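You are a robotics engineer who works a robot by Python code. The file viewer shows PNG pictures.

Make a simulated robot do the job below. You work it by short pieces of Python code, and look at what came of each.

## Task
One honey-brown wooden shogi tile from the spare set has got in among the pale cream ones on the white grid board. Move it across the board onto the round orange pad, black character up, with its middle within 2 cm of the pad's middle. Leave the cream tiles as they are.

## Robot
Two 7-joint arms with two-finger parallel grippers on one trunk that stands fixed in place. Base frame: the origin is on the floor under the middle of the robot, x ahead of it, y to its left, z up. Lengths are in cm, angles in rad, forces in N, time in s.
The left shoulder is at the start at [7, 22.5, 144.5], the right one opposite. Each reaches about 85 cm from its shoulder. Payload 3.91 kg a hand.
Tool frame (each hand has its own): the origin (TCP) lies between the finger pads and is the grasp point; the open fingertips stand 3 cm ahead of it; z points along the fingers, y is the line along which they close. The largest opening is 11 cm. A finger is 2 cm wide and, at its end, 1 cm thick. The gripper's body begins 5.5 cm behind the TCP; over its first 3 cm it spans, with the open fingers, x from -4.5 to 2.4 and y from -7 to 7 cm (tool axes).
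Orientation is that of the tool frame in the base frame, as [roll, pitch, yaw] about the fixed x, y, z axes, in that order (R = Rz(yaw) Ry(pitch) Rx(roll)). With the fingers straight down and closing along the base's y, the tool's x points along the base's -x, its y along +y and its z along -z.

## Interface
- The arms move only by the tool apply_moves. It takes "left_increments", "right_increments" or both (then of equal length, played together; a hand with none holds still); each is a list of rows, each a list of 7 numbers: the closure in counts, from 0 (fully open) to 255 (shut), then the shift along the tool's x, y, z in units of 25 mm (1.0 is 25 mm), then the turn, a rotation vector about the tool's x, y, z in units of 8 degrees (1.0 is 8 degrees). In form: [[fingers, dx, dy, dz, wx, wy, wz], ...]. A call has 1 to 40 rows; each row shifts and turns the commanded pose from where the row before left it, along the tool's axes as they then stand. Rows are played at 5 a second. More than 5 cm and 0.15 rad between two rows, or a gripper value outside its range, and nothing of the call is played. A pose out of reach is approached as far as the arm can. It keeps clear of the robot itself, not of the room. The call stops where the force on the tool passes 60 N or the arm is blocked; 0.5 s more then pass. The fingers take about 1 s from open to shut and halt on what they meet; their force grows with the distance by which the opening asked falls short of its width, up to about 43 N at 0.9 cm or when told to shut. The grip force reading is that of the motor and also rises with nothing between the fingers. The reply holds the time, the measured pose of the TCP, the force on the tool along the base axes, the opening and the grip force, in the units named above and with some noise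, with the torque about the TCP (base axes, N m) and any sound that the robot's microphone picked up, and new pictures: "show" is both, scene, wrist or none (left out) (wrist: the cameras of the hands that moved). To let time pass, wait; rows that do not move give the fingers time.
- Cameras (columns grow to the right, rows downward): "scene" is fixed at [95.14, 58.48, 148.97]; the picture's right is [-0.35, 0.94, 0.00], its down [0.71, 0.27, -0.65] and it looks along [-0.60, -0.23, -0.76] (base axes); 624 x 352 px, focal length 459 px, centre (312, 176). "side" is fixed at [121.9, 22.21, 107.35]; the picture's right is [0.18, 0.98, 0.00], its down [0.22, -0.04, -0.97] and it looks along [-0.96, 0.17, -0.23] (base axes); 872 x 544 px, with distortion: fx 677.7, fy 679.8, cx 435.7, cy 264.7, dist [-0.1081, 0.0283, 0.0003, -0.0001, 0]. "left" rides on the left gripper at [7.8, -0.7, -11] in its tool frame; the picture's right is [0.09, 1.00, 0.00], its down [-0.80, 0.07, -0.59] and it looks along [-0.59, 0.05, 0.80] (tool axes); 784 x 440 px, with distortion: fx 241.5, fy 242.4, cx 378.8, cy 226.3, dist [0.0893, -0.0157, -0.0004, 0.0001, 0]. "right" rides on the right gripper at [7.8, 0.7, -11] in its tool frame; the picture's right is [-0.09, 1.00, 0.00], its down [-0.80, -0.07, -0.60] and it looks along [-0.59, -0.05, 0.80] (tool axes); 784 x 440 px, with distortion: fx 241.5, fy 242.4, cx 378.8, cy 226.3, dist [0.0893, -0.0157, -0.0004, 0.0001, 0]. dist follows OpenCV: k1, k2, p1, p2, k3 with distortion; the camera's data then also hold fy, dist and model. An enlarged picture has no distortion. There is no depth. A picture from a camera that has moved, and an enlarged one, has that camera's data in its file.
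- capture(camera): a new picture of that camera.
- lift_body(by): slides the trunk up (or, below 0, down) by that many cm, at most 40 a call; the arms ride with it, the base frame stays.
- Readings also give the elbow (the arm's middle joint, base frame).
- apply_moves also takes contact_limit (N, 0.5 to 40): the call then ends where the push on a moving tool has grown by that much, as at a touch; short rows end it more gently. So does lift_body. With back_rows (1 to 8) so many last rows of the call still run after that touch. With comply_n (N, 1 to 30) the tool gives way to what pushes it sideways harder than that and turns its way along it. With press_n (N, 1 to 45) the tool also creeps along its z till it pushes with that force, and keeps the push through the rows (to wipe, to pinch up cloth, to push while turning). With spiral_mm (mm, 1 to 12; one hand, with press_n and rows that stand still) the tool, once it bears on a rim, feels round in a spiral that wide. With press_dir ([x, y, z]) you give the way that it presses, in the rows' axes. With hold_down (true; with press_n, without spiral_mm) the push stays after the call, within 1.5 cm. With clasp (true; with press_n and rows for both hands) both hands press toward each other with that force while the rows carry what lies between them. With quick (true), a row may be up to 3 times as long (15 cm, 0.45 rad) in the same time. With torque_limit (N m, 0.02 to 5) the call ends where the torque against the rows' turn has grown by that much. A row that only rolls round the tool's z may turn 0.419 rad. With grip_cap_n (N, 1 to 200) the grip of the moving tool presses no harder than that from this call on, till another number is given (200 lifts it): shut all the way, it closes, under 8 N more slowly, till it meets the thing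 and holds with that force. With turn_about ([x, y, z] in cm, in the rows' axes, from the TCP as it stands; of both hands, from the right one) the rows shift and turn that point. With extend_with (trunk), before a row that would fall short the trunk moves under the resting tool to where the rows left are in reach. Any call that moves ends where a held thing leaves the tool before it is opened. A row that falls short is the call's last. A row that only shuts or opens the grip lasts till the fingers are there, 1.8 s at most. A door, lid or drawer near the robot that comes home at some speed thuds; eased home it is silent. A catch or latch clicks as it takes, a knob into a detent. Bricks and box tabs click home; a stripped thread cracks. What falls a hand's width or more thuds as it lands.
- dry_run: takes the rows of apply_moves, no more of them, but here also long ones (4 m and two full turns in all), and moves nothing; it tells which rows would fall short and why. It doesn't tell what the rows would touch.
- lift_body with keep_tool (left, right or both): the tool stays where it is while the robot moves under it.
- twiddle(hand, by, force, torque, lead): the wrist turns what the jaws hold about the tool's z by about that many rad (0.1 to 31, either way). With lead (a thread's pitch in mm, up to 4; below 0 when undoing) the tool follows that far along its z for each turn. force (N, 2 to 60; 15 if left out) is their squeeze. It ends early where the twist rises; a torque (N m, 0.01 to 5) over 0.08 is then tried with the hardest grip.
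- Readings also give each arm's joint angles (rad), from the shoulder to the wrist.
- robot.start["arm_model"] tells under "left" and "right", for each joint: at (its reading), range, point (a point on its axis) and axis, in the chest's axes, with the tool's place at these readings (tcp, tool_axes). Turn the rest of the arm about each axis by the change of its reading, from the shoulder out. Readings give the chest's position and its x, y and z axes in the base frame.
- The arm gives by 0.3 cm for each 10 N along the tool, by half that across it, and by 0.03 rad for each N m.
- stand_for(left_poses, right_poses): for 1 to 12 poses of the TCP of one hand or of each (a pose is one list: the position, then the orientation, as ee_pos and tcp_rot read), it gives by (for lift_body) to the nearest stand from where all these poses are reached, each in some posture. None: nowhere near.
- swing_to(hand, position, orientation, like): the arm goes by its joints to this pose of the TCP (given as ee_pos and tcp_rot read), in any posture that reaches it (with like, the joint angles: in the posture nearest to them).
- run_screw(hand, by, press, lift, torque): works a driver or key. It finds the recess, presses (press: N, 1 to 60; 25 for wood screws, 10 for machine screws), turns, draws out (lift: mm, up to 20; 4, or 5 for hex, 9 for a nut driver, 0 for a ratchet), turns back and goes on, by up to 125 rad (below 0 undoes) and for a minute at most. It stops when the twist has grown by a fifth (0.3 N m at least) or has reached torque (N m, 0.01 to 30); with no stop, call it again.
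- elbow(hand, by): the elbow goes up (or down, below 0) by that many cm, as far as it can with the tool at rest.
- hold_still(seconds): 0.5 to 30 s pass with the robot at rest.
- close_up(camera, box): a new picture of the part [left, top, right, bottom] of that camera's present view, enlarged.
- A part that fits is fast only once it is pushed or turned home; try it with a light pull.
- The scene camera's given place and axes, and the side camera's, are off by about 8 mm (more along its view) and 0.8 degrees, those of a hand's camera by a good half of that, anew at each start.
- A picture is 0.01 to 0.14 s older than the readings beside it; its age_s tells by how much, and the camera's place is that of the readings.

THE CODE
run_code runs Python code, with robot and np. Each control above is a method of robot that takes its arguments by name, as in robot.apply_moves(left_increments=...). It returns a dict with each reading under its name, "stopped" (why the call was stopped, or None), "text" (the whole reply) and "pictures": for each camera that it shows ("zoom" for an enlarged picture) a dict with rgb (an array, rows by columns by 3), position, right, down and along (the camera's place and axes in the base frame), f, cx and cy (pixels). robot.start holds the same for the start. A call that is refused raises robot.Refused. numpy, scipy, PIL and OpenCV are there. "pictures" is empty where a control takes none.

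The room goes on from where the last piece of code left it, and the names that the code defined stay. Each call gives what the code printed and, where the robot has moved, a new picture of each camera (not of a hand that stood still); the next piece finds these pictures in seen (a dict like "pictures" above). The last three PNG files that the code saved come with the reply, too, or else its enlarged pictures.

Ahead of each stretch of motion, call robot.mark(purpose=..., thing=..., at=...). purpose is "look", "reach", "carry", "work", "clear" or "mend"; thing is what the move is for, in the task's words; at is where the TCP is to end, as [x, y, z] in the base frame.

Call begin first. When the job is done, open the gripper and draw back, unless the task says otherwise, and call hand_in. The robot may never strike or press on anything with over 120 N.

Request:
begin()

```text
The code runs in /workdir/runs/start0.
t: 0.0
left_ee_pos: [40.56, 43.67, 98.79]
left_tcp_rot: [3.141, -0.002, -3.138]
left_ft_force: [0.5, 0.9, 0.5]
left_wrist_torque: [-0.01, 0.0, -0.02]
left_finger_gap: 10.98
left_finger_force: 0.1
left_joint angles: [0.052, 0.012, 0.602, 1.667, -0.131, -1.717, -0.471]
left_elbow: [10.21, 24.07, 114.35]
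right_ee_pos: [37.41, 3.79, 100.13]
right_tcp_rot: [3.141, -0.001, -3.141]
right_ft_force: [0.7, 0.0, 0.3]
right_wrist_torque: [0.01, 0.0, -0.01]
right_finger_gap: 11.01
right_finger_force: 0.0
right_joint angles: [0.051, -0.045, -0.709, 1.686, -0.014, -1.751, 0.724]
right_elbow: [10.02, -19.86, 114.92]
trunk travel left (down, up): [-94.0, 0.0]
chest position: [0.44, 0.19, 144.45]
chest axes: [[1.0, 0.0004, -0.0027], [-0.0004, 1.0, -0.0014], [0.0027, 0.0014, 1.0]]
at 0 s; pictures: scene, right, left, side
```

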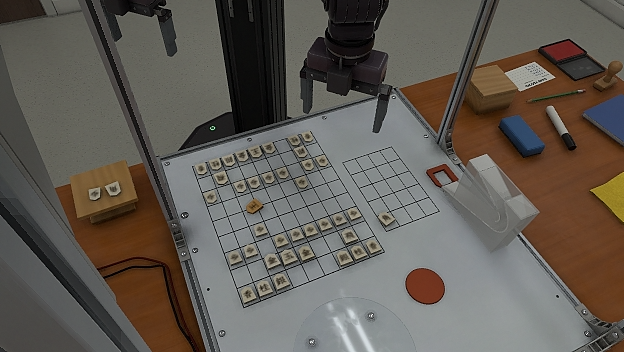

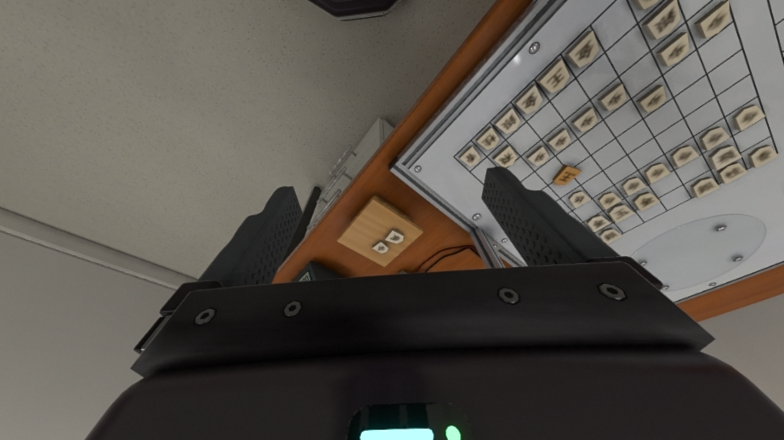

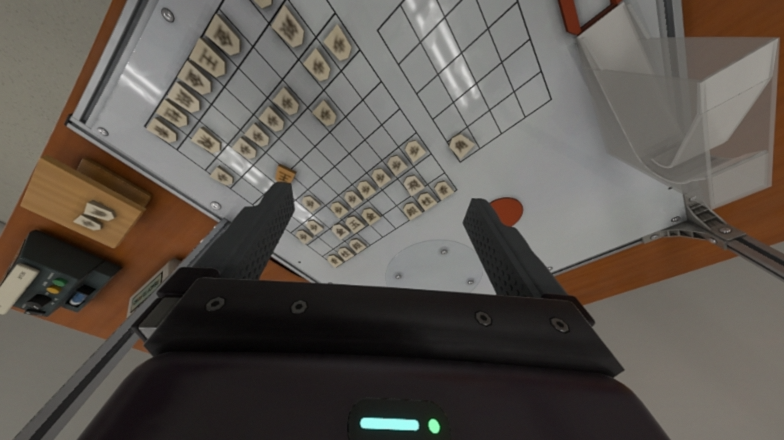

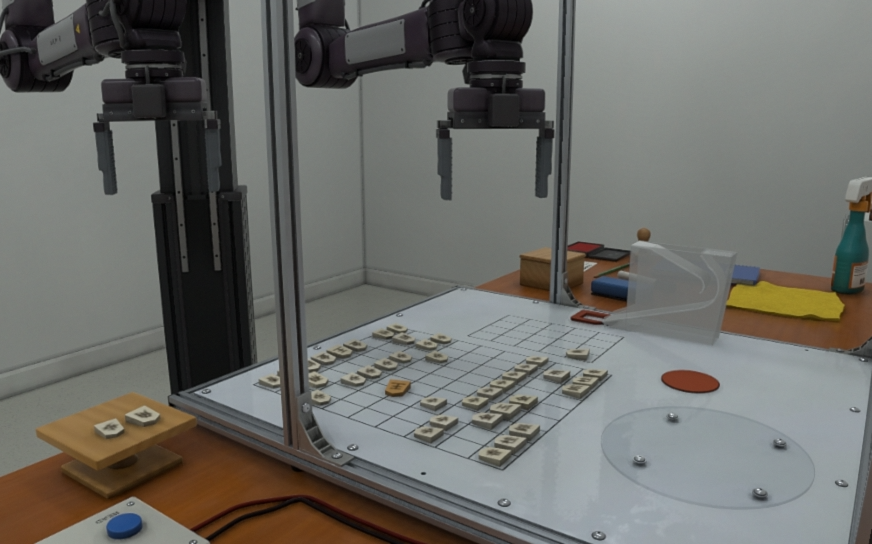

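```python
from PIL import Image
import json
print({k:v for k,v in robot.start.items() if k not in('pictures','text')})
for c,p in robot.start['pictures'].items():
    print(c,{k:v for k,v in p.items() if k!='rgb'})
z1=robot.close_up(camera='scene',box=[214,177,294,237])
z2=robot.close_up(camera='side',box=[348,350,458,425])
z3=robot.close_up(camera='left',box=[240,140,340,210])
for i,z in enumerate([z1,z2,z3]):
    p=z['pictures']['zoom']; print(p['rgb'].shape,{k:v for k,v in p.items() if k!='rgb'})
```

```text
{'stopped': None, 't': 0.0, 'left_ee_pos': [40.56, 43.67, 98.79], 'left_tcp_rot': [3.141, -0.002, -3.138], 'left_ft_force': [0.5, 0.9, 0.5], 'left_wrist_torque': [-0.01, 0.0, -0.02], 'left_finger_gap': 10.98, 'left_finger_force': 0.1, 'left_joint angles': [0.052, 0.012, 0.602, 1.667, -0.131, -1.717, -0.471], 'left_elbow': [10.21, 24.07, 114.35], 'right_ee_pos': [37.41, 3.79, 100.13], 'right_tcp_rot': [3.141, -0.001, -3.141], 'right_ft_force': [0.7, 0.0, 0.3], 'right_wrist_torque': [0.01, 0.0, -0.01], 'right_finger_gap': 11.01, 'right_finger_force': 0.0, 'right_joint angles': [0.051, -0.045, -0.709, 1.686, -0.014, -1.751, 0.724], 'right_elbow': [10.02, -19.86, 114.92], 'trunk travel left (down, up)': [-94.0, 0.0], 'chest position': [0.44, 0.19, 144.45], 'chest axes': [[1.0, 0.0004, -0.0027], [-0.0004, 1.0, -0.0014], [0.0027, 0.0014, 1.0]], 'arm_model': {'left': {'at': [0.05253, 0.01274, 0.60127, 1.66661, -0.13125, -1.71671, -0.47072], 'range': [[-1.15192, 2.96706], [-0.40143, 2.56563], [-2.56563, 2.56563], [0.03491, 2.51327], [-1.46608, 1.46608], [-2.00713, 2.00713], [-3.00197, 3.00197]], 'point': [[6.61, 15.3, 0.06], [6.61, 22.3, 0.07], [7.11, 22.42, -8.92], [9.91, 23.85, -29.78], [33.38, 39.99, -27.51], [39.98, 43.36, -26.39], [40.01, 43.37, -31.89]], 'axis': [[0.0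, -1.0, -0.0014], [0.9985, -0.0001, 0.0552], [-0.0552, -0.0141, 0.9984], [0.5654, -0.8246, 0.0196], [-0.1336, -0.0681, 0.9887], [0.454, -0.891, 0.0], [-0.0042, -0.0021, 1.0]], 'slides': [False, False, False, False, False, False, False], 'tcp': [40.06, 43.4, -45.39], 'tool_axes': [[-1.0, -0.0005, -0.0042], [-0.0005, 1.0, 0.0021], [0.0042, 0.0021, -1.0]]}, 'right': {'at': [0.04974, -0.0452, -0.70808, 1.68529, -0.01484, -1.75091, 0.72361], 'range': [[-1.15192, 2.96706], [-0.40143, 2.56563], [-2.56563, 2.56563], [0.03491, 2.51327], [-1.46608, 1.46608], [-2.00713, 2.00713], [-3.00197, 3.00197]], 'point': [[6.61, -15.7, 0.01], [6.61, -22.7, 0.01], [7.08, -22.28, -8.97], [9.7, -20.01, -29.78], [31.24, -1.52, -26.51], [36.76, 3.36, -25.13], [36.78, 3.37, -30.63]], 'axis': [[0.0, -1.0, -0.0014], [-0.9986, 0.0001, -0.0524], [0.0524, 0.0466, -0.9975], [0.6513, -0.7588, -0.0013], [0.1386, 0.1206, -0.983], [0.6623, -0.7492, 0.0015], [0.0044, 0.002, -1.0]], 'slides': [False, False, False, False, False, False, False], 'tcp': [36.84, 3.4, -44.13], 'tool_axes': [[-1.0, -0.0003, -0.0044], [-0.0003, 1.0, 0.002], [0.0044, 0.002, -1.0]]}}}
scene {'position': array([ 95.14,  58.48, 148.97]), 'right': array([-0.3538,  0.9353,  0.    ]), 'down': array([ 0.7144,  0.2702, -0.6454]), 'along': array([-0.6037, -0.2284, -0.7638]), 'f': 459.0, 'cx': 312.0, 'cy': 176.0, 'age_s': 0.072}
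right {'position': array([ 29.51,   4.44, 110.95]), 'right': array([ 0.0874,  0.9962, -0.001 ]), 'down': array([ 0.8016, -0.0697,  0.5939]), 'along': array([ 0.5916, -0.0527, -0.8046]), 'f': 241.5, 'cx': 378.8, 'cy': 226.3, 'fy': 242.4, 'dist': array([ 0.0893, -0.0157, -0.0004,  0.0001,  0.    ]), 'model': 'radial', 'age_s': 0.035}
left {'position': array([ 32.62,  42.94, 109.72]), 'right': array([-8.93e-02,  9.96e-01, -1.00e-04]), 'down': array([0.8011, 0.0719, 0.5942]), 'along': array([ 0.5919,  0.053 , -0.8043]), 'f': 241.5, 'cx': 378.8, 'cy': 226.3, 'fy': 242.4, 'dist': array([ 0.0893, -0.0157, -0.0004,  0.0001,  0.    ]), 'model': 'radial', 'age_s': 0.023}
side {'position': array([121.9 ,  22.21, 107.35]), 'right': array([0.1754, 0.9845, 0.    ]), 'down': array([ 0.2248, -0.04  , -0.9736]), 'along': array([-0.9585,  0.1708, -0.2283]), 'f': 677.7, 'cx': 435.7, 'cy': 264.7, 'fy': 679.8, 'dist': array([-1.081e-01,  2.830e-02,  3.000e-04, -1.000e-04,  0.000e+00]), 'model': 'radial', 'age_s': 0.097}
(352, 624, 3) {'position': array([ 95.14,  58.48, 148.97]), 'right': array([-0.3538,  0.9353,  0.    ]), 'down': array([ 0.7144,  0.2702, -0.6454]), 'along': array([-0.6037, -0.2284, -0.7638]), 'f': 2692.9, 'cx': 652.3, 'cy': -5.9, 'age_s': 0.072}
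(545, 872, 3) {'position': array([121.9 ,  22.21, 107.35]), 'right': array([0.1754, 0.9845, 0.    ]), 'down': array([ 0.2248, -0.04  , -0.9736]), 'along': array([-0.9585,  0.1708, -0.2283]), 'f': 4869.8, 'cx': 672.7, 'cy': -611.9, 'age_s': 0.097}
(443, 784, 3) {'position': array([ 32.62,  42.94, 109.72]), 'right': array([-8.93e-02,  9.96e-01, -1.00e-04]), 'down': array([0.8011, 0.0719, 0.5942]), 'along': array([ 0.5919,  0.053 , -0.8043]), 'f': 1549.4, 'cx': 948.4, 'cy': 544.5, 'age_s': 0.023}
at 0 s; pictures: 002_zoom.png, 003_zoom.png, 004_zoom.png
```

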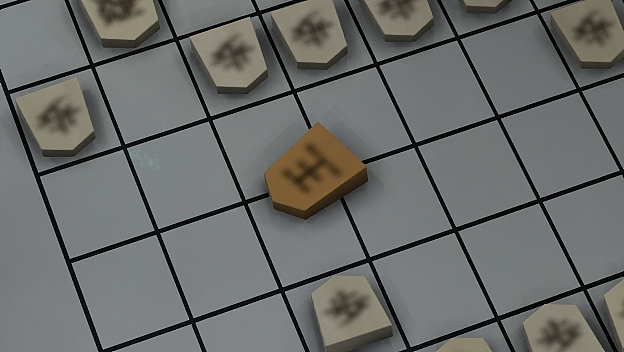

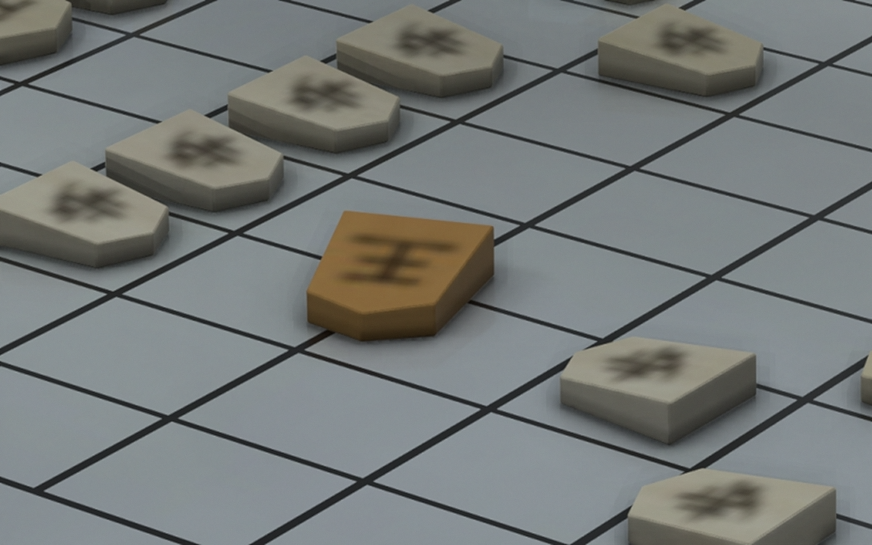

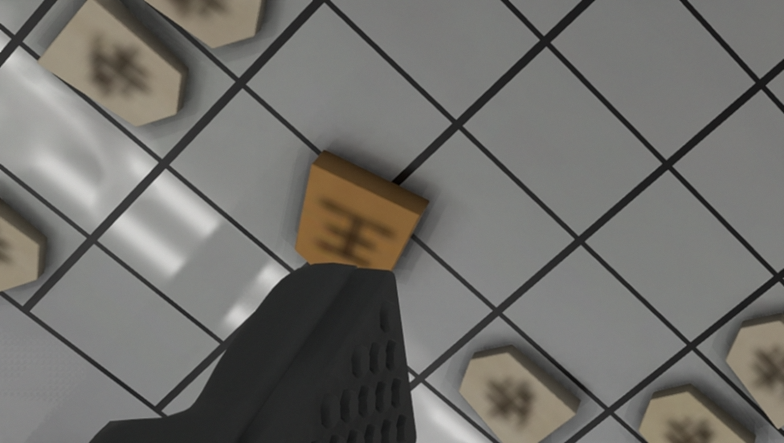

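```python
import cv2
S=robot.start['pictures']
def ray(p,u,v):
    if 'dist' in p:
        K=np.array([[p['f'],0,p['cx']],[0,p['fy'],p['cy']],[0,0,1]])
        x,y=cv2.undistortPointsIter(np.array([[[u,v]]],float),K,np.array(p['dist']),None,None,(3,100,1e-9))[0,0]
    else:
        x,y=(u-p['cx'])/p['f'],(v-p['cy'])/p.get('fy',p['f'])
    d=x*np.array(p['right'])+y*np.array(p['down'])+np.array(p['along'])
    return np.array(p['position'],float),d/np.linalg.norm(d)
def tri(rs):
    A=np.zeros((3,3));b=np.zeros(3)
    for o,d in rs:
        M=np.eye(3)-np.outer(d,d);A+=M;b+=M@o
    X=np.linalg.solve(A,b)
    return X,[float(np.linalg.norm(np.cross(X-o,d))) for o,d in rs]
def onz(r,z):
    o,d=r;return o+d*(z-o[2])/d[2]
Z1,Z2,Z3=[z['pictures']['zoom'] for z in (z1,z2,z3)]
for nm,a,b,c in [('backA',(318,123),(344,211),(313,165)),('backB',(367,170),(493,226),(425,212))]:
    print(nm,tri([ray(Z1,*a),ray(Z2,*b),ray(Z3,*c)]))
print('pad',tri([ray(S['scene'],425,286),ray(S['side'],690,380)]))
z4=robot.close_up(camera='scene',box=[170,110,470,330])
z5=robot.close_up(camera='left',box=[120,0,580,280])
z6=robot.close_up(camera='side',box=[230,280,750,520])
Z4,Z5,Z6=[z['pictures']['zoom'] for z in (z4,z5,z6)]
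```

```text
backA (array([47.79458948, 29.42804517, 76.5654893 ]), [1.0929003622980844, 0.6578761829049025, 0.4556152035435258])
backB (array([48.82598803, 31.75138445, 76.47737802]), [1.0744822591860346, 0.5980480678944721, 0.5046026744991723])
pad (array([54.54791849, 64.18694903, 76.38472075]), [0.6132196658446893, 0.6132196658447109])
at 0 s; pictures: 005_zoom.png, 006_zoom.png, 007_zoom.png
```

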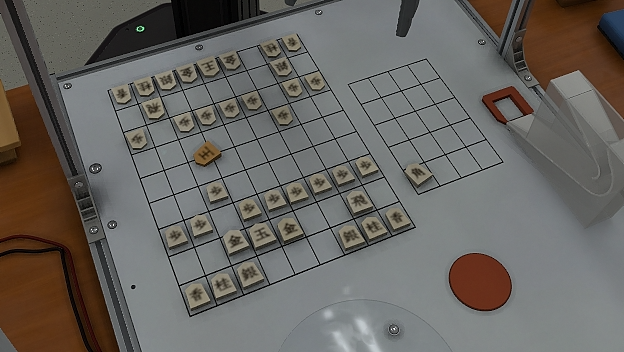

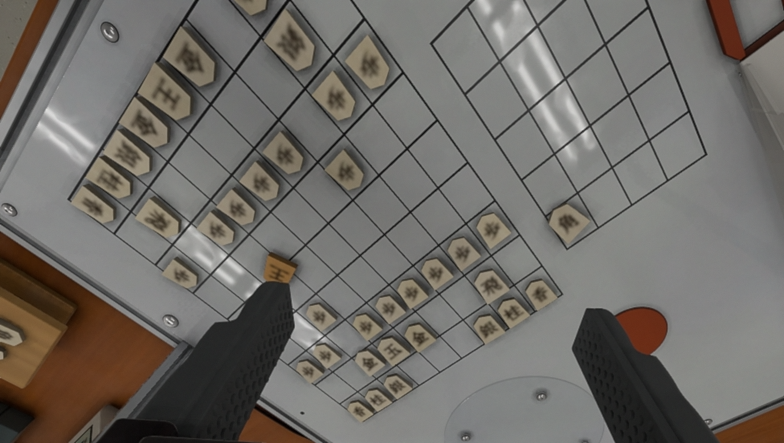

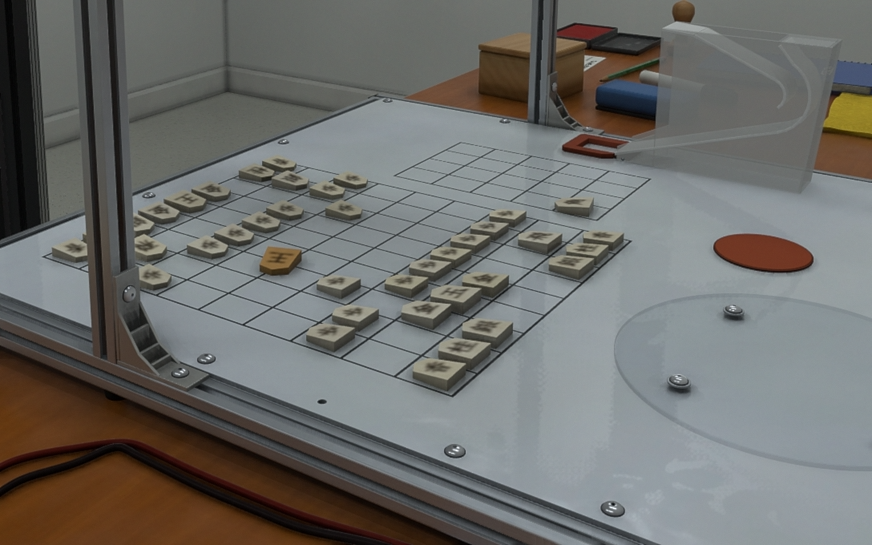

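```python
z7=robot.close_up(camera='right',box=[420,0,784,260])
z8=robot.close_up(camera='side',box=[400,80,620,220])
z9=robot.close_up(camera='scene',box=[280,50,420,140])
Z7,Z8,Z9=[z['pictures']['zoom'] for z in (z7,z8,z9)]
```

```text
at 0 s; pictures: 008_zoom.png, 009_zoom.png, 010_zoom.png
```

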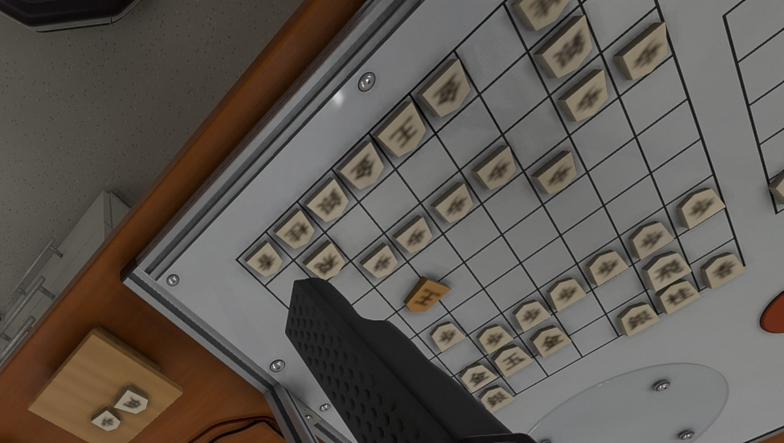

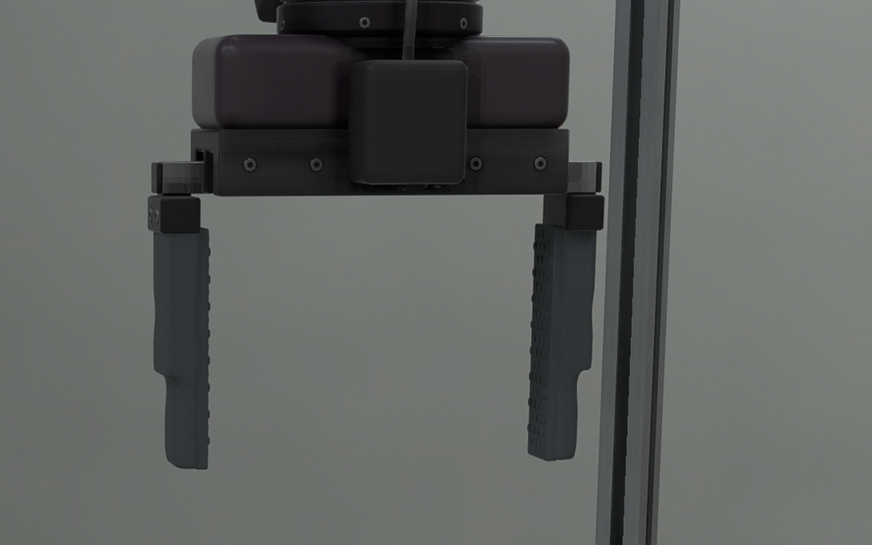

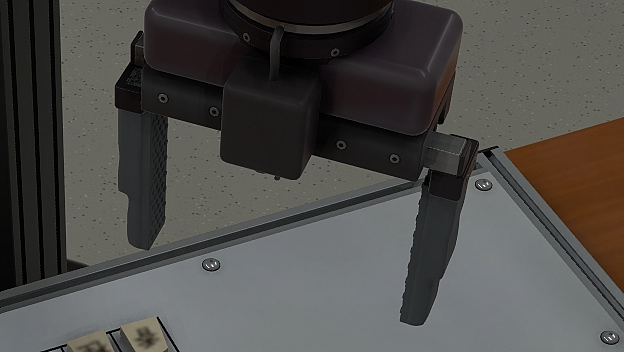

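```python
from scipy.optimize import least_squares
from scipy.spatial.transform import Rotation as Rot
def camR(p):
    R=np.array([p['right'],p['down'],p['along']],float).T
    U,_,Vt=np.linalg.svd(R);return U@Vt
def adj(p,d):
    R=camR(p);q=dict(p)
    q['position']=np.array(p['position'])+R@d[:3]
    R2=R@Rot.from_rotvec(d[3:]).as_matrix()
    q['right'],q['down'],q['along']=R2.T
    return q
def proj(p,X):
    X=np.atleast_2d(X);c=(X-np.array(p['position']))@np.array([p['right'],p['down'],p['along']]).T
    x,y=c[:,0]/c[:,2],c[:,1]/c[:,2]
    if 'dist' in p:
        k1,k2,p1,p2,k3=p['dist'];r2=x*x+y*y;s=1+k1*r2+k2*r2**2+k3*r2**3
        x,y=x*s+2*p1*x*y+p2*(r2+2*x*x),y*s+p1*(r2+2*y*y)+2*p2*x*y
    return np.stack([p['f']*x+p['cx'],p.get('fy',p['f'])*y+p['cy']],1)
cams=['scene','side','left','right']
# obs: name, cam, picture, uv
obs=[('A','scene',Z4,(108,90)),('A','left',Z5,(68,200)),('A','side',Z6,(44,256)),('A','right',Z7,(236,260)),
('B','scene',Z4,(190,316)),('B','left',Z5,(364,421)),('B','side',Z6,(452,395)),
('C','scene',Z4,(415,227)),('C','left',Z5,(562,294)),('C','side',Z6,(631,240)),('C','right',Z7,(745,266)),
('E','scene',Z4,(348,84)),('E','left',Z5,(431,43)),('E','side',Z6,(395,175)),('E','right',Z7,(724,16)),
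('F','scene',Z4,(427,58)),('F','side',Z6,(461,142)),
('G','scene',Z4,(503,162)),('G','left',Z5,(706,154)),('G','side',Z6,(650,178)),
('H','scene',Z4,(415,193)),('H','left',Z5,(567,249)),('H','side',Z6,(592,220)),('H','right',Z7,(776,212))]
names=sorted(set(o[0] for o in obs))
x0=[]
for n in names:
    X,e=tri([ray(o[2],*o[3]) for o in obs if o[0]==n]);print(n,X.round(2),np.round(e,2));x0+=list(X[:2])
Rl=Rot.from_euler('xyz',robot.start['left_tcp_rot']).as_matrix();Pl=np.array(robot.start['left_ee_pos'])
def unpack(x): return {c:x[6*i:6*i+6] for i,c in enumerate(cams)},x[24],{n:np.array([*x[25+2*i:27+2*i],x[24]]) for i,n in enumerate(names)}
sig={'scene':(.5,.008),'side':(.5,.008),'left':(.28,.005),'right':(.28,.005)}
def res(x):
    D,z,P=unpack(x);r=[]
    for n,c,p,uv in obs: r+=list((proj(adj(p,D[c]),P[n])[0]-uv)/1.0)
    for c in cams: r+=list(D[c][:3]/(sig[c][0]*np.array([1,1,1.5])))+list(D[c][3:]/sig[c][1])
    return np.array(r)
s=least_squares(res,np.r_[np.zeros(24),76,x0])
D,z0,P=unpack(s.x)
cov=np.linalg.inv(s.jac.T@s.jac)
print(z0,np.sqrt(np.diag(cov))[24:29]);print({k:v.round(2) for k,v in P.items()});print({k:v.round(3) for k,v in D.items()});print(s.fun.round(1))
tips=[Pl+Rl@np.array([sx,sy*5.5,3]) for sy in(-1,1) for sx in (-1,1)]
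print(proj(adj(Z8,D['side']),tips),proj(adj(Z9,D['scene']),tips),proj(adj(Z5,D['left']),tips),proj(Z5,tips))
```

```text
A [44.31 13.64 75.79] [1.48 0.53 0.69 0.85]
B [68.64 37.26 75.66] [1.15 0.57 0.64]
C [49.09 56.55 75.5 ] [1.18 0.46 0.76 1.14]
E [31.44 42.45 75.68] [1.09 0.53 0.76 0.88]
F [23.73 50.7  75.86] [0.76 0.76]
G [36.96 63.94 75.74] [0.79 0.38 0.63]
H [44.6  55.45 75.55] [1.27 0.65 0.69 1.16]
75.55011968871796 [0.31453795 0.24386384 0.21817776 0.27882366 0.2166222 ]
{'A': array([44.53, 13.94, 75.55]), 'B': array([68.4 , 37.83, 75.55]), 'C': array([49.42, 56.88, 75.55]), 'E': array([31.7 , 42.83, 75.55]), 'F': array([23.11, 51.36, 75.55]), 'G': array([36.57, 64.52, 75.55]), 'H': array([44.89, 55.82, 75.55])}
{'scene': array([ 0.553, -0.005,  0.356, -0.008,  0.008, -0.016]), 'side': array([ 0.059, -0.08 ,  0.341,  0.002, -0.002,  0.002]), 'left': array([ 0.106, -0.162, -0.159, -0.001, -0.   ,  0.   ]), 'right': array([-0.239,  0.313,  0.346, -0.006, -0.004,  0.01 ])}
[-0.3  0.7  0.1 -0.1  0.   0.1 -0.1 -0.4 -0.  -0.4 -0.1  0.8  0.1 -0.2
 -0.2 -0.2  0.8  0.3 -0.8  0.5  0.4  0.5 -0.1  0.4  0.6  0.1 -0.4  0.2
 -0.3 -0.3 -0.3  0.2  0.1 -0.6 -0.1 -0.3  0.2  0.1 -0.1  0.5  1.3 -0.2
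 -1.6 -1.3  1.  -0.4 -0.1  0.7  1.1 -0.   0.5 -1.   1.1 -2.   0.1 -0.2
  0.5  0.2 -0.2  0.3  0.4 -0.6 -0.4 -0.2 -0.1  0.  -0.9  1.1  0.8 -1.3
 -0.9  2.1]
[[200.56145071 487.40852008]
 [188.36574743 478.7515988 ]
 [533.52467426 477.87251356]
 [514.165291   469.61965041]] [[138.09460417 258.98412957]
 [154.82699241 229.76349292]
 [383.98558711 326.49043324]
 [397.35727458 295.28676988]] [[294.73449203 322.49166548]
 [288.43531633 277.64151845]
 [559.7047287  341.6299787 ]
 [573.59127697 299.79077576]] [[295.89222505 318.53234827]
 [289.64386484 272.87517078]
 [563.30246192 338.0228608 ]
 [577.60060531 295.46725837]]
at 0 s; pictures: none, as the robot has not moved
```

```python
def zoom(c,box): return robot.close_up(camera=c,box=box)['pictures']['zoom']
def save(n,*ims):
    h=max(i.shape[0] for i in ims)
    Image.fromarray(np.hstack([np.pad(i,((0,h-i.shape[0]),(0,0),(0,0))) for i in ims]).astype(np.uint8)).save(n)
def br(i,g=0.6): return (255*(i/255.)**g).astype(np.uint8)
F1=zoom('left',[250,160,520,260]);F2=zoom('side',[425,150,565,215]);F3=zoom('side',[85,150,235,215])
save('a.png',br(F1['rgb']));save('b.png',br(F2['rgb']));save('c.png',br(F3['rgb']))
```

```text
at 0 s; pictures: a.png, b.png, c.png
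```

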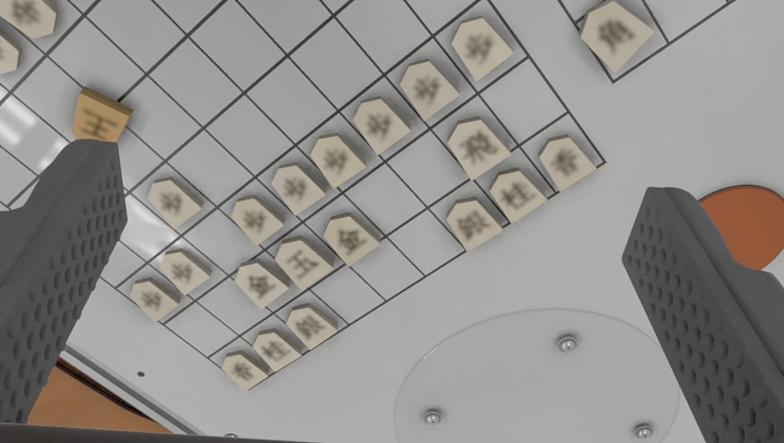

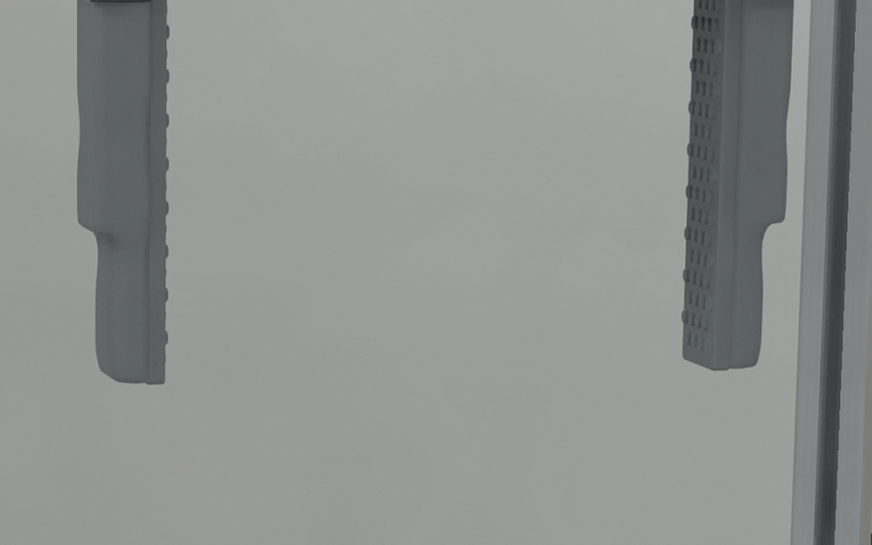

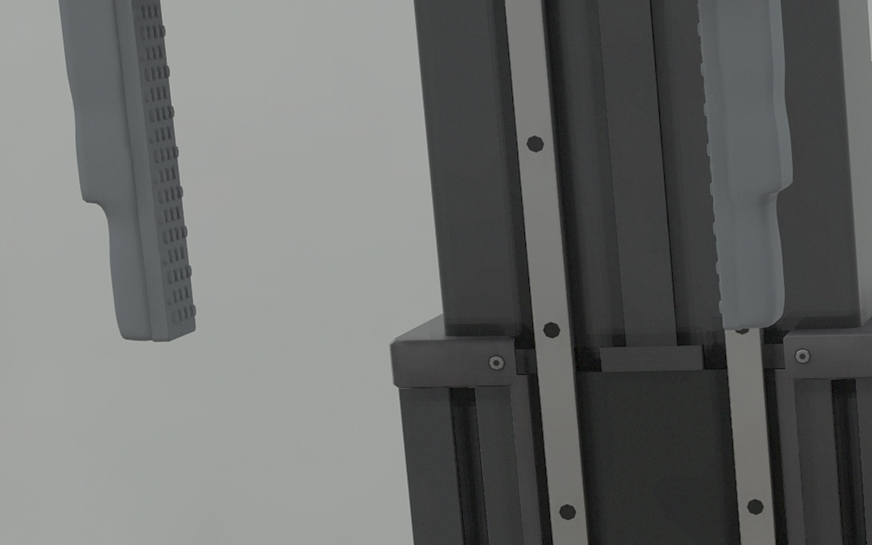

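```python
Rr=Rot.from_euler('xyz',robot.start['right_tcp_rot']).as_matrix();Pr=np.array(robot.start['right_ee_pos'])
fobs=[('l',-1,-1,'side',F2,(164,383)),('l',-1,-1,'scene',Z9,(147,250)),('l',-1,-1,'left',F1,(127,222)),
('l',-1,1,'scene',Z9,(164,222)),('l',-1,1,'left',F1,(117,143)),
('l',1,-1,'side',F2,(714,370)),('l',1,-1,'scene',Z9,(401,321)),('l',1,-1,'left',F1,(622,260)),
('l',1,1,'side',F2,(683,358)),('l',1,1,'left',F1,(648,187)),
('r',-1,-1,'side',F3,(168,341)),('r',-1,1,'side',F3,(196,330)),('r',1,-1,'side',F3,(724,329)),
('r',1,1,'right',Z7,(294,281)),('r',1,-1,'right',Z7,(286,333))]
def res2(x):
    r=list(res(x[:-9]));D,z,P=unpack(x[:-9]);hw,hg,L=x[-9:-6];el,er=x[-6:-3],x[-3:]
    for h,sy,sx,c,p,uv in fobs:
        R_,P_=(Rl,Pl+el) if h=='l' else (Rr,Pr+er)
        if c in('left','right'): P_=Pl if h=='l' else Pr
        r+=list((proj(adj(p,D[c]),P_+R_@np.array([sx*hw,sy*hg,L]))[0]-uv)/2.0)
    r+=[(hw-1)/.15,(hg-5.55)/.1,(L-3)/.1]+list(el/.07)+list(er/.07)
    return np.array(r)
s2=least_squares(res2,np.r_[s.x,1,5.55,3,np.zeros(6)])
D,z0,P=unpack(s2.x[:-9]);cov=np.linalg.inv(s2.jac.T@s2.jac)
print(z0,np.sqrt(np.diag(cov))[24:29],s2.x[-9:].round(2));print({k:v.round(2) for k,v in P.items()});print({k:v.round(3) for k,v in D.items()});print(s2.fun.round(1))
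A=lambda p,c:adj(p,D[c])
T={}
for nm,a,b,c in [('backA',(318,123),(344,211),(313,165)),('backB',(367,170),(493,226),(425,212)),('shA',(264,173),(307,292),(295,248)),('tip',(272,199),(362,313),None),('shB',(305,210),(435,306),None)]:
    rs=[ray(A(Z1,'scene'),*a),ray(A(Z2,'side'),*b)]+([ray(A(Z3,'left'),*c)] if c else [])
    X,e=tri(rs);T[nm]=X;print(nm,X.round(2),np.round(e,2))
print('pad',tri([ray(A(Z4,'scene'),480,281),ray(A(Z6,'side'),763,251)]))
```

```text
75.15428166387873 [0.12036774 0.08852478 0.07525372 0.12517836 0.09557608] [ 0.97  5.6   2.91 -0.02  0.04 -0.02  0.   -0.05  0.04]
{'A': array([44.65, 13.69, 75.15]), 'B': array([68.41, 37.58, 75.15]), 'C': array([49.4 , 56.56, 75.15]), 'E': array([31.76, 42.51, 75.15]), 'F': array([23.18, 51.  , 75.15]), 'G': array([36.55, 64.15, 75.15]), 'H': array([44.88, 55.5 , 75.15])}
{'scene': array([ 0.055,  0.053,  0.857, -0.01 ,  0.01 , -0.02 ]), 'side': array([-0.079,  0.384,  0.614,  0.002, -0.003,  0.001]), 'left': array([-0.15 , -0.421,  0.22 , -0.001, -0.   , -0.003]), 'right': array([-0.581,  0.209,  0.845, -0.005, -0.002,  0.009])}
[-0.2  0.2  0.4 -0.1 -0.8 -0.1  0.5 -0.2  0.3 -0.4 -0.4  0.8  0.1  0.1
 -0.  -0.1  0.6  0.4 -0.8  0.5  0.4  0.4  0.2  0.3  0.5  0.2 -0.6  0.1
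 -0.2 -0.2 -0.1  0.4 -0.1 -0.7 -0.1 -0.1  0.3  0.1 -0.2  0.4  1.5 -0.1
 -1.8 -1.2  1.  -0.5 -0.2  0.5  0.1  0.1  1.1 -1.2  1.2 -2.5 -0.2  0.8
  0.8  0.2 -0.4  0.1 -0.5 -1.5  0.5 -0.2 -0.1 -0.6 -2.1  0.7  2.  -1.
 -0.4  1.8  0.1  0.5  0.   0.2  0.1  0.2 -0.3  0.  -0.3  0.3 -0.  -0.2
 -0.9 -0.3 -0.  -0.3  0.1 -0.4  0.2 -0.4  0.4  0.2 -0.3  0.1  0.4  0.
 -0.1 -0.1 -0.7 -0.  -0.2  0.5 -0.9 -0.3  0.5 -0.2  0.1 -0.8  0.6]
backA [47.69 29.66 75.95] [0.04 0.01 0.03]
backB [48.7  31.98 75.87] [0.08 0.08 0.04]
shA [50.   28.79 75.61] [0.02 0.02 0.04]
tip [50.87 29.55 75.59] [0.03 0.03]
shB [50.84 30.73 75.59] [0.01 0.01]
pad (array([53.3987967 , 64.93122536, 75.3678524 ]), [0.018799521794982076, 0.01879952179499274])
at 0 s; pictures: none, as the robot has not moved
```

```python
G1=zoom('scene',[0,0,312,352]);G2=zoom('scene',[380,0,624,300]);G3=zoom('side',[200,0,680,300])
save('a.png',br(G1['rgb']),br(G2['rgb']));save('b.png',br(G3['rgb']))
# top view from scene
def topview(p,z,x0=15,x1=85,y0=0,y1=90,s=10):
    xs=np.arange(x0,x1,1/s);ys=np.arange(y1,y0,-1/s)
    YY,XX=np.meshgrid(ys,xs[::-1])
    uv=proj(p,np.stack([XX.ravel(),YY.ravel(),np.full(XX.size,z)],1)).astype(np.float32)
    return cv2.remap(p['rgb'],uv[:,0].reshape(XX.shape),uv[:,1].reshape(XX.shape),cv2.INTER_CUBIC)
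save('c.png',br(topview(A(S['scene'],'scene'),75.5)))
```

```text
at 0 s; pictures: a.png, b.png, c.png
```

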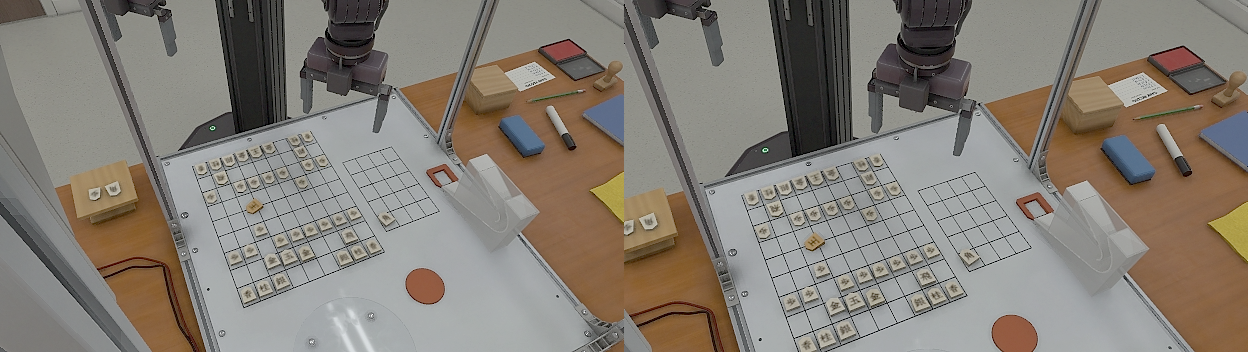

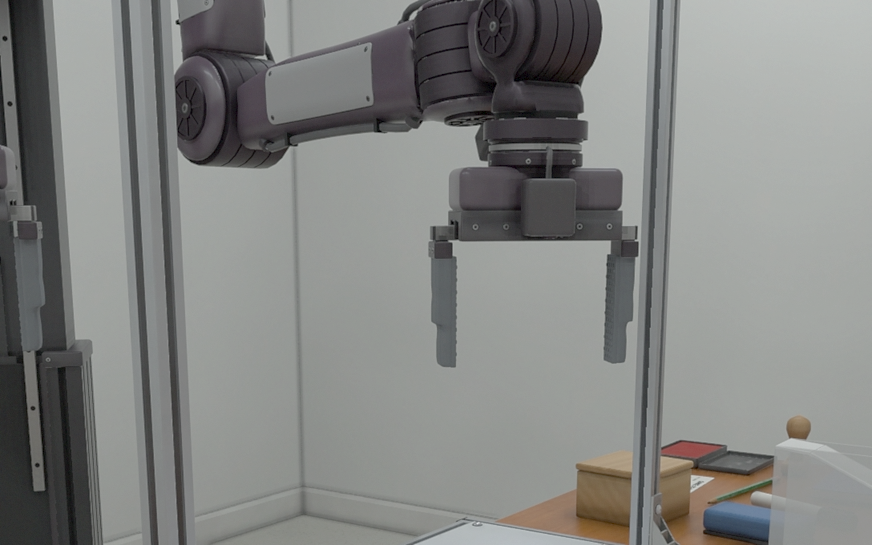

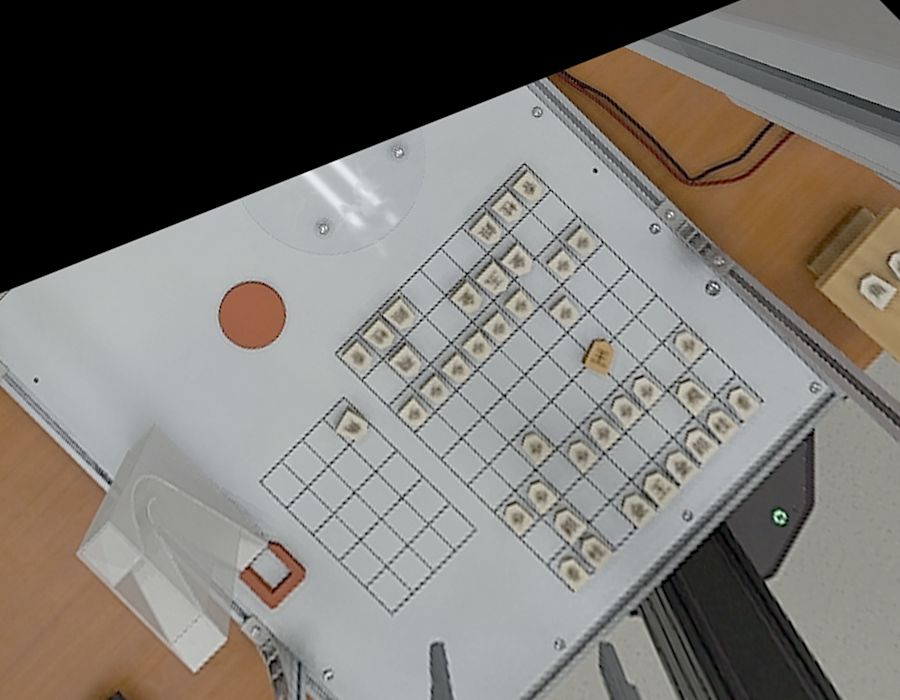

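```python
def pose(p,yaw_deg):
    R=Rot.from_euler('z',yaw_deg,degrees=True)*Rot.from_matrix(np.diag([-1.,1,-1]))
    return R
def plist(p,y): return list(map(float,p))+list(map(float,pose(p,y).as_euler('xyz')))
for ps in ([plist([49.45,30.25,78.2],-23.5)],[plist([53.4,64.9,78.5],-23.5)],[plist([53.4,64.9,78.5],20)],[plist([49.45,30.25,78.2],-23.5),plist([49.45,30.25,85],-23.5),plist([53.4,64.9,84],0),plist([53.4,64.9,78.5],0)]):
    r=robot.stand_for(left_poses=ps);print(r['text'] if isinstance(r,dict) else r)
pr=A(S['right'],'right');pl=A(S['left'],'left');ps_=A(S['scene'],'scene');pd=A(S['side'],'side')
for z in (70,72,74):
    print(z,[onz(ray(pr,*uv),z).round(1) for uv in [(497,0),(385,142),(280,270)]],onz(ray(pl,112,0),z).round(1),onz(ray(ps_,60,186),z).round(1),onz(ray(ps_,520,52),z).round(1))
print('frame corner',tri([ray(pr,392,166),ray(pl,68,123),ray(ps_,159,160),ray(pd,169,396)]))
print('post1',onz(ray(ps_,178,228),75.3),onz(ray(pd,298,445),75.3),'post2',onz(ray(ps_,443,146),75.3),onz(ray(pd,557,303),75.3))
print('chute',tri([ray(ps_,486,155),ray(pd,645,242)]),tri([ray(ps_,538,211),ray(pd,736,252)]),tri([ray(ps_,493,252),ray(pd,714,345)]))
R1=zoom('right',[230,0,560,300]);save('a.png',br(R1['rgb']))
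```

```text
by: -20.0
by: None
by: None
by: None
70 [array([28.4, 18.1, 70. ]), array([43.1,  3.7, 70. ]), array([ 70.6, -23.4,  70. ])] [32.7 12.5 70. ] [ 56.6 -12.7  70. ] [-32.7  75.3  70. ]
72 [array([28.5, 17.4, 72. ]), array([42.5,  3.7, 72. ]), array([ 68.6, -22.1,  72. ])] [32.7 14.  72. ] [ 57.6 -10.9  72. ] [-29.4  74.9  72. ]
74 [array([28.6, 16.7, 74. ]), array([41.8,  3.7, 74. ]), array([ 66.6, -20.7,  74. ])] [32.7 15.6 74. ] [58.6 -9.1 74. ] [-26.2  74.4  74. ]
frame corner (array([45.33418307,  4.61783519, 74.44900221]), [0.13136121016538777, 0.33840943014950453, 1.0303176232394569, 0.6416687156226193])
post1 [59.0359304  19.16376687 75.3       ] [60.9143847 19.2485373 75.3      ] post2 [18.86414192 61.44877024 75.3       ] [18.95653151 60.48335449 75.3       ]
chute (array([31.46925106, 68.77636384, 87.86905384]), [0.3246544334116492, 0.32465443341169054]) (array([40.54986904, 78.1924205 , 87.81535338]), [0.0654849187052852, 0.06548491870527827]) (array([41.96093408, 75.22588538, 75.06494441]), [0.07167699461019619, 0.0716769946101919])
at 0 s; pictures: scene, side, a.png
```

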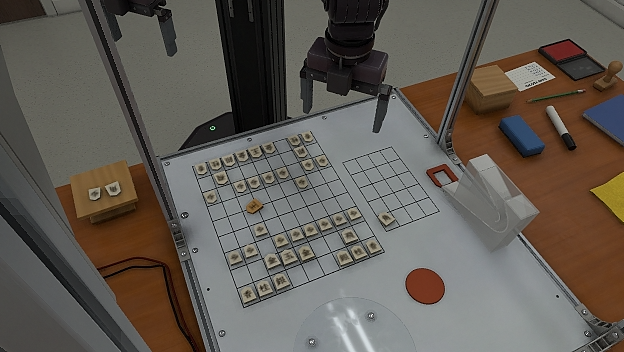

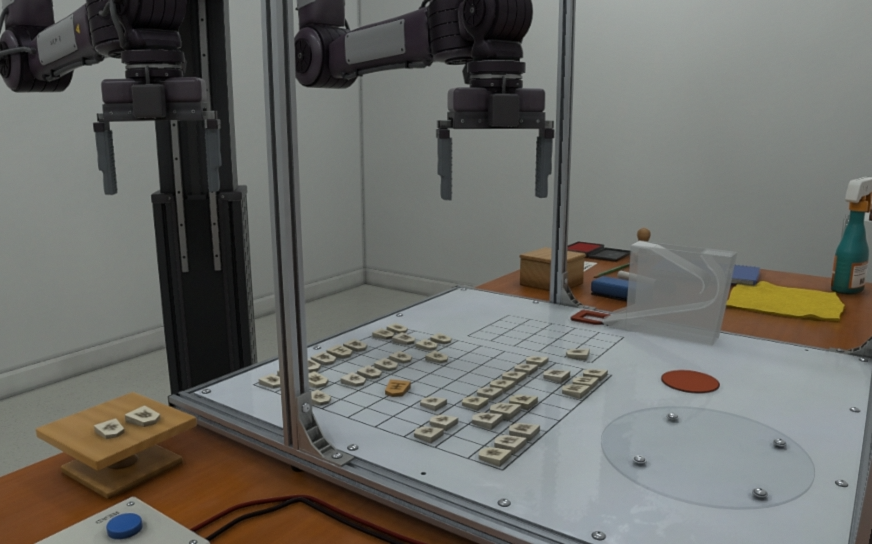

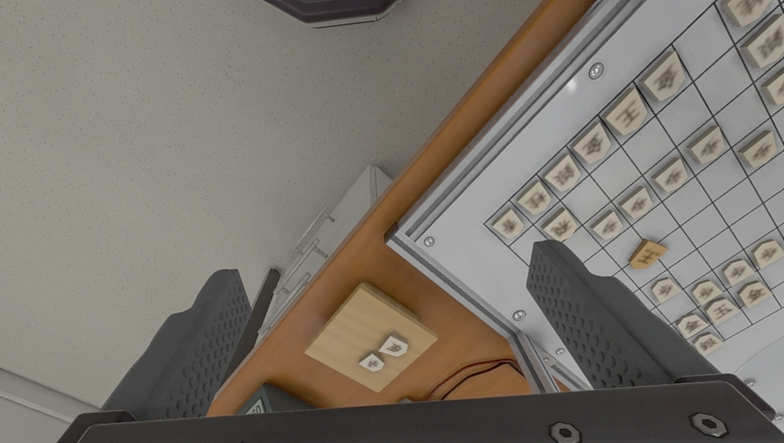

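```python
def rows_to(p0,R0,p1,R1,n,g):
    out=[];Rrel=(R0.inv()*R1).as_rotvec()
    for i in range(n):
        Ri=R0*Rot.from_rotvec(Rrel*i/n)
        d=Ri.inv().apply((np.array(p1)-np.array(p0))/n)
        out.append([g,*map(float,d/2.5),*map(float,Rrel/n/np.radians(8))])
    return out
R0=Rot.from_matrix(Rl)
def lean(yaw,deg,az):
    # fingers point outward toward azimuth az
    ax=np.array([np.sin(np.radians(az)),-np.cos(np.radians(az)),0])
    return Rot.from_rotvec(ax*np.radians(deg))*pose(0,yaw)
print(lean(42,10,42).apply([0,0,1]))
r=robot.dry_run(left_increments=rows_to(Pl,R0,[53.4,64.9,78.5],pose(0,0),1,0));print(r['text'])
r=robot.dry_run(left_increments=rows_to(Pl,R0,[49.45,30.25,78.2],pose(0,-23.5),1,0));print(r['text'])
for deg in (0,3,5,8,10,15,20,25):
    R=lean(42,deg,42);tip=np.array([53.4,64.9,75.5]);p=tip-R.apply([0,0,3])
    r=robot.stand_for(left_poses=[list(map(float,p))+list(map(float,R.as_euler('xyz')))]);print(deg,r['text'])
for back in (0.5,1,1.5,2,3,4):
    p=np.array([53.4-back*.74,64.9-back*.67,78.5])
    r=robot.stand_for(left_poses=[plist(p,20)]);print('back',back,r['text'])
```

```text
[ 0.12904574  0.11619331 -0.98480775]
left hand would fall short: row 1 (row 1: the arm is stretched; short by 12.7 cm and 0.0 rad; the last pose is in reach with the trunk moved by -30.0 cm; with extend_with the robot looks for a place from which the rows are in reach)
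every row is in reach
0 by: None
3 by: -40.0
5 by: -40.0
8 by: -40.0
10 by: -40.0
15 by: -40.0
20 by: -50.0
25 by: -50.0
back 0.5 by: -40.0
back 1 by: -40.0
back 1.5 by: -40.0
back 2 by: -40.0
back 3 by: -40.0
back 4 by: -40.0
at 0 s; pictures: scene, side
```

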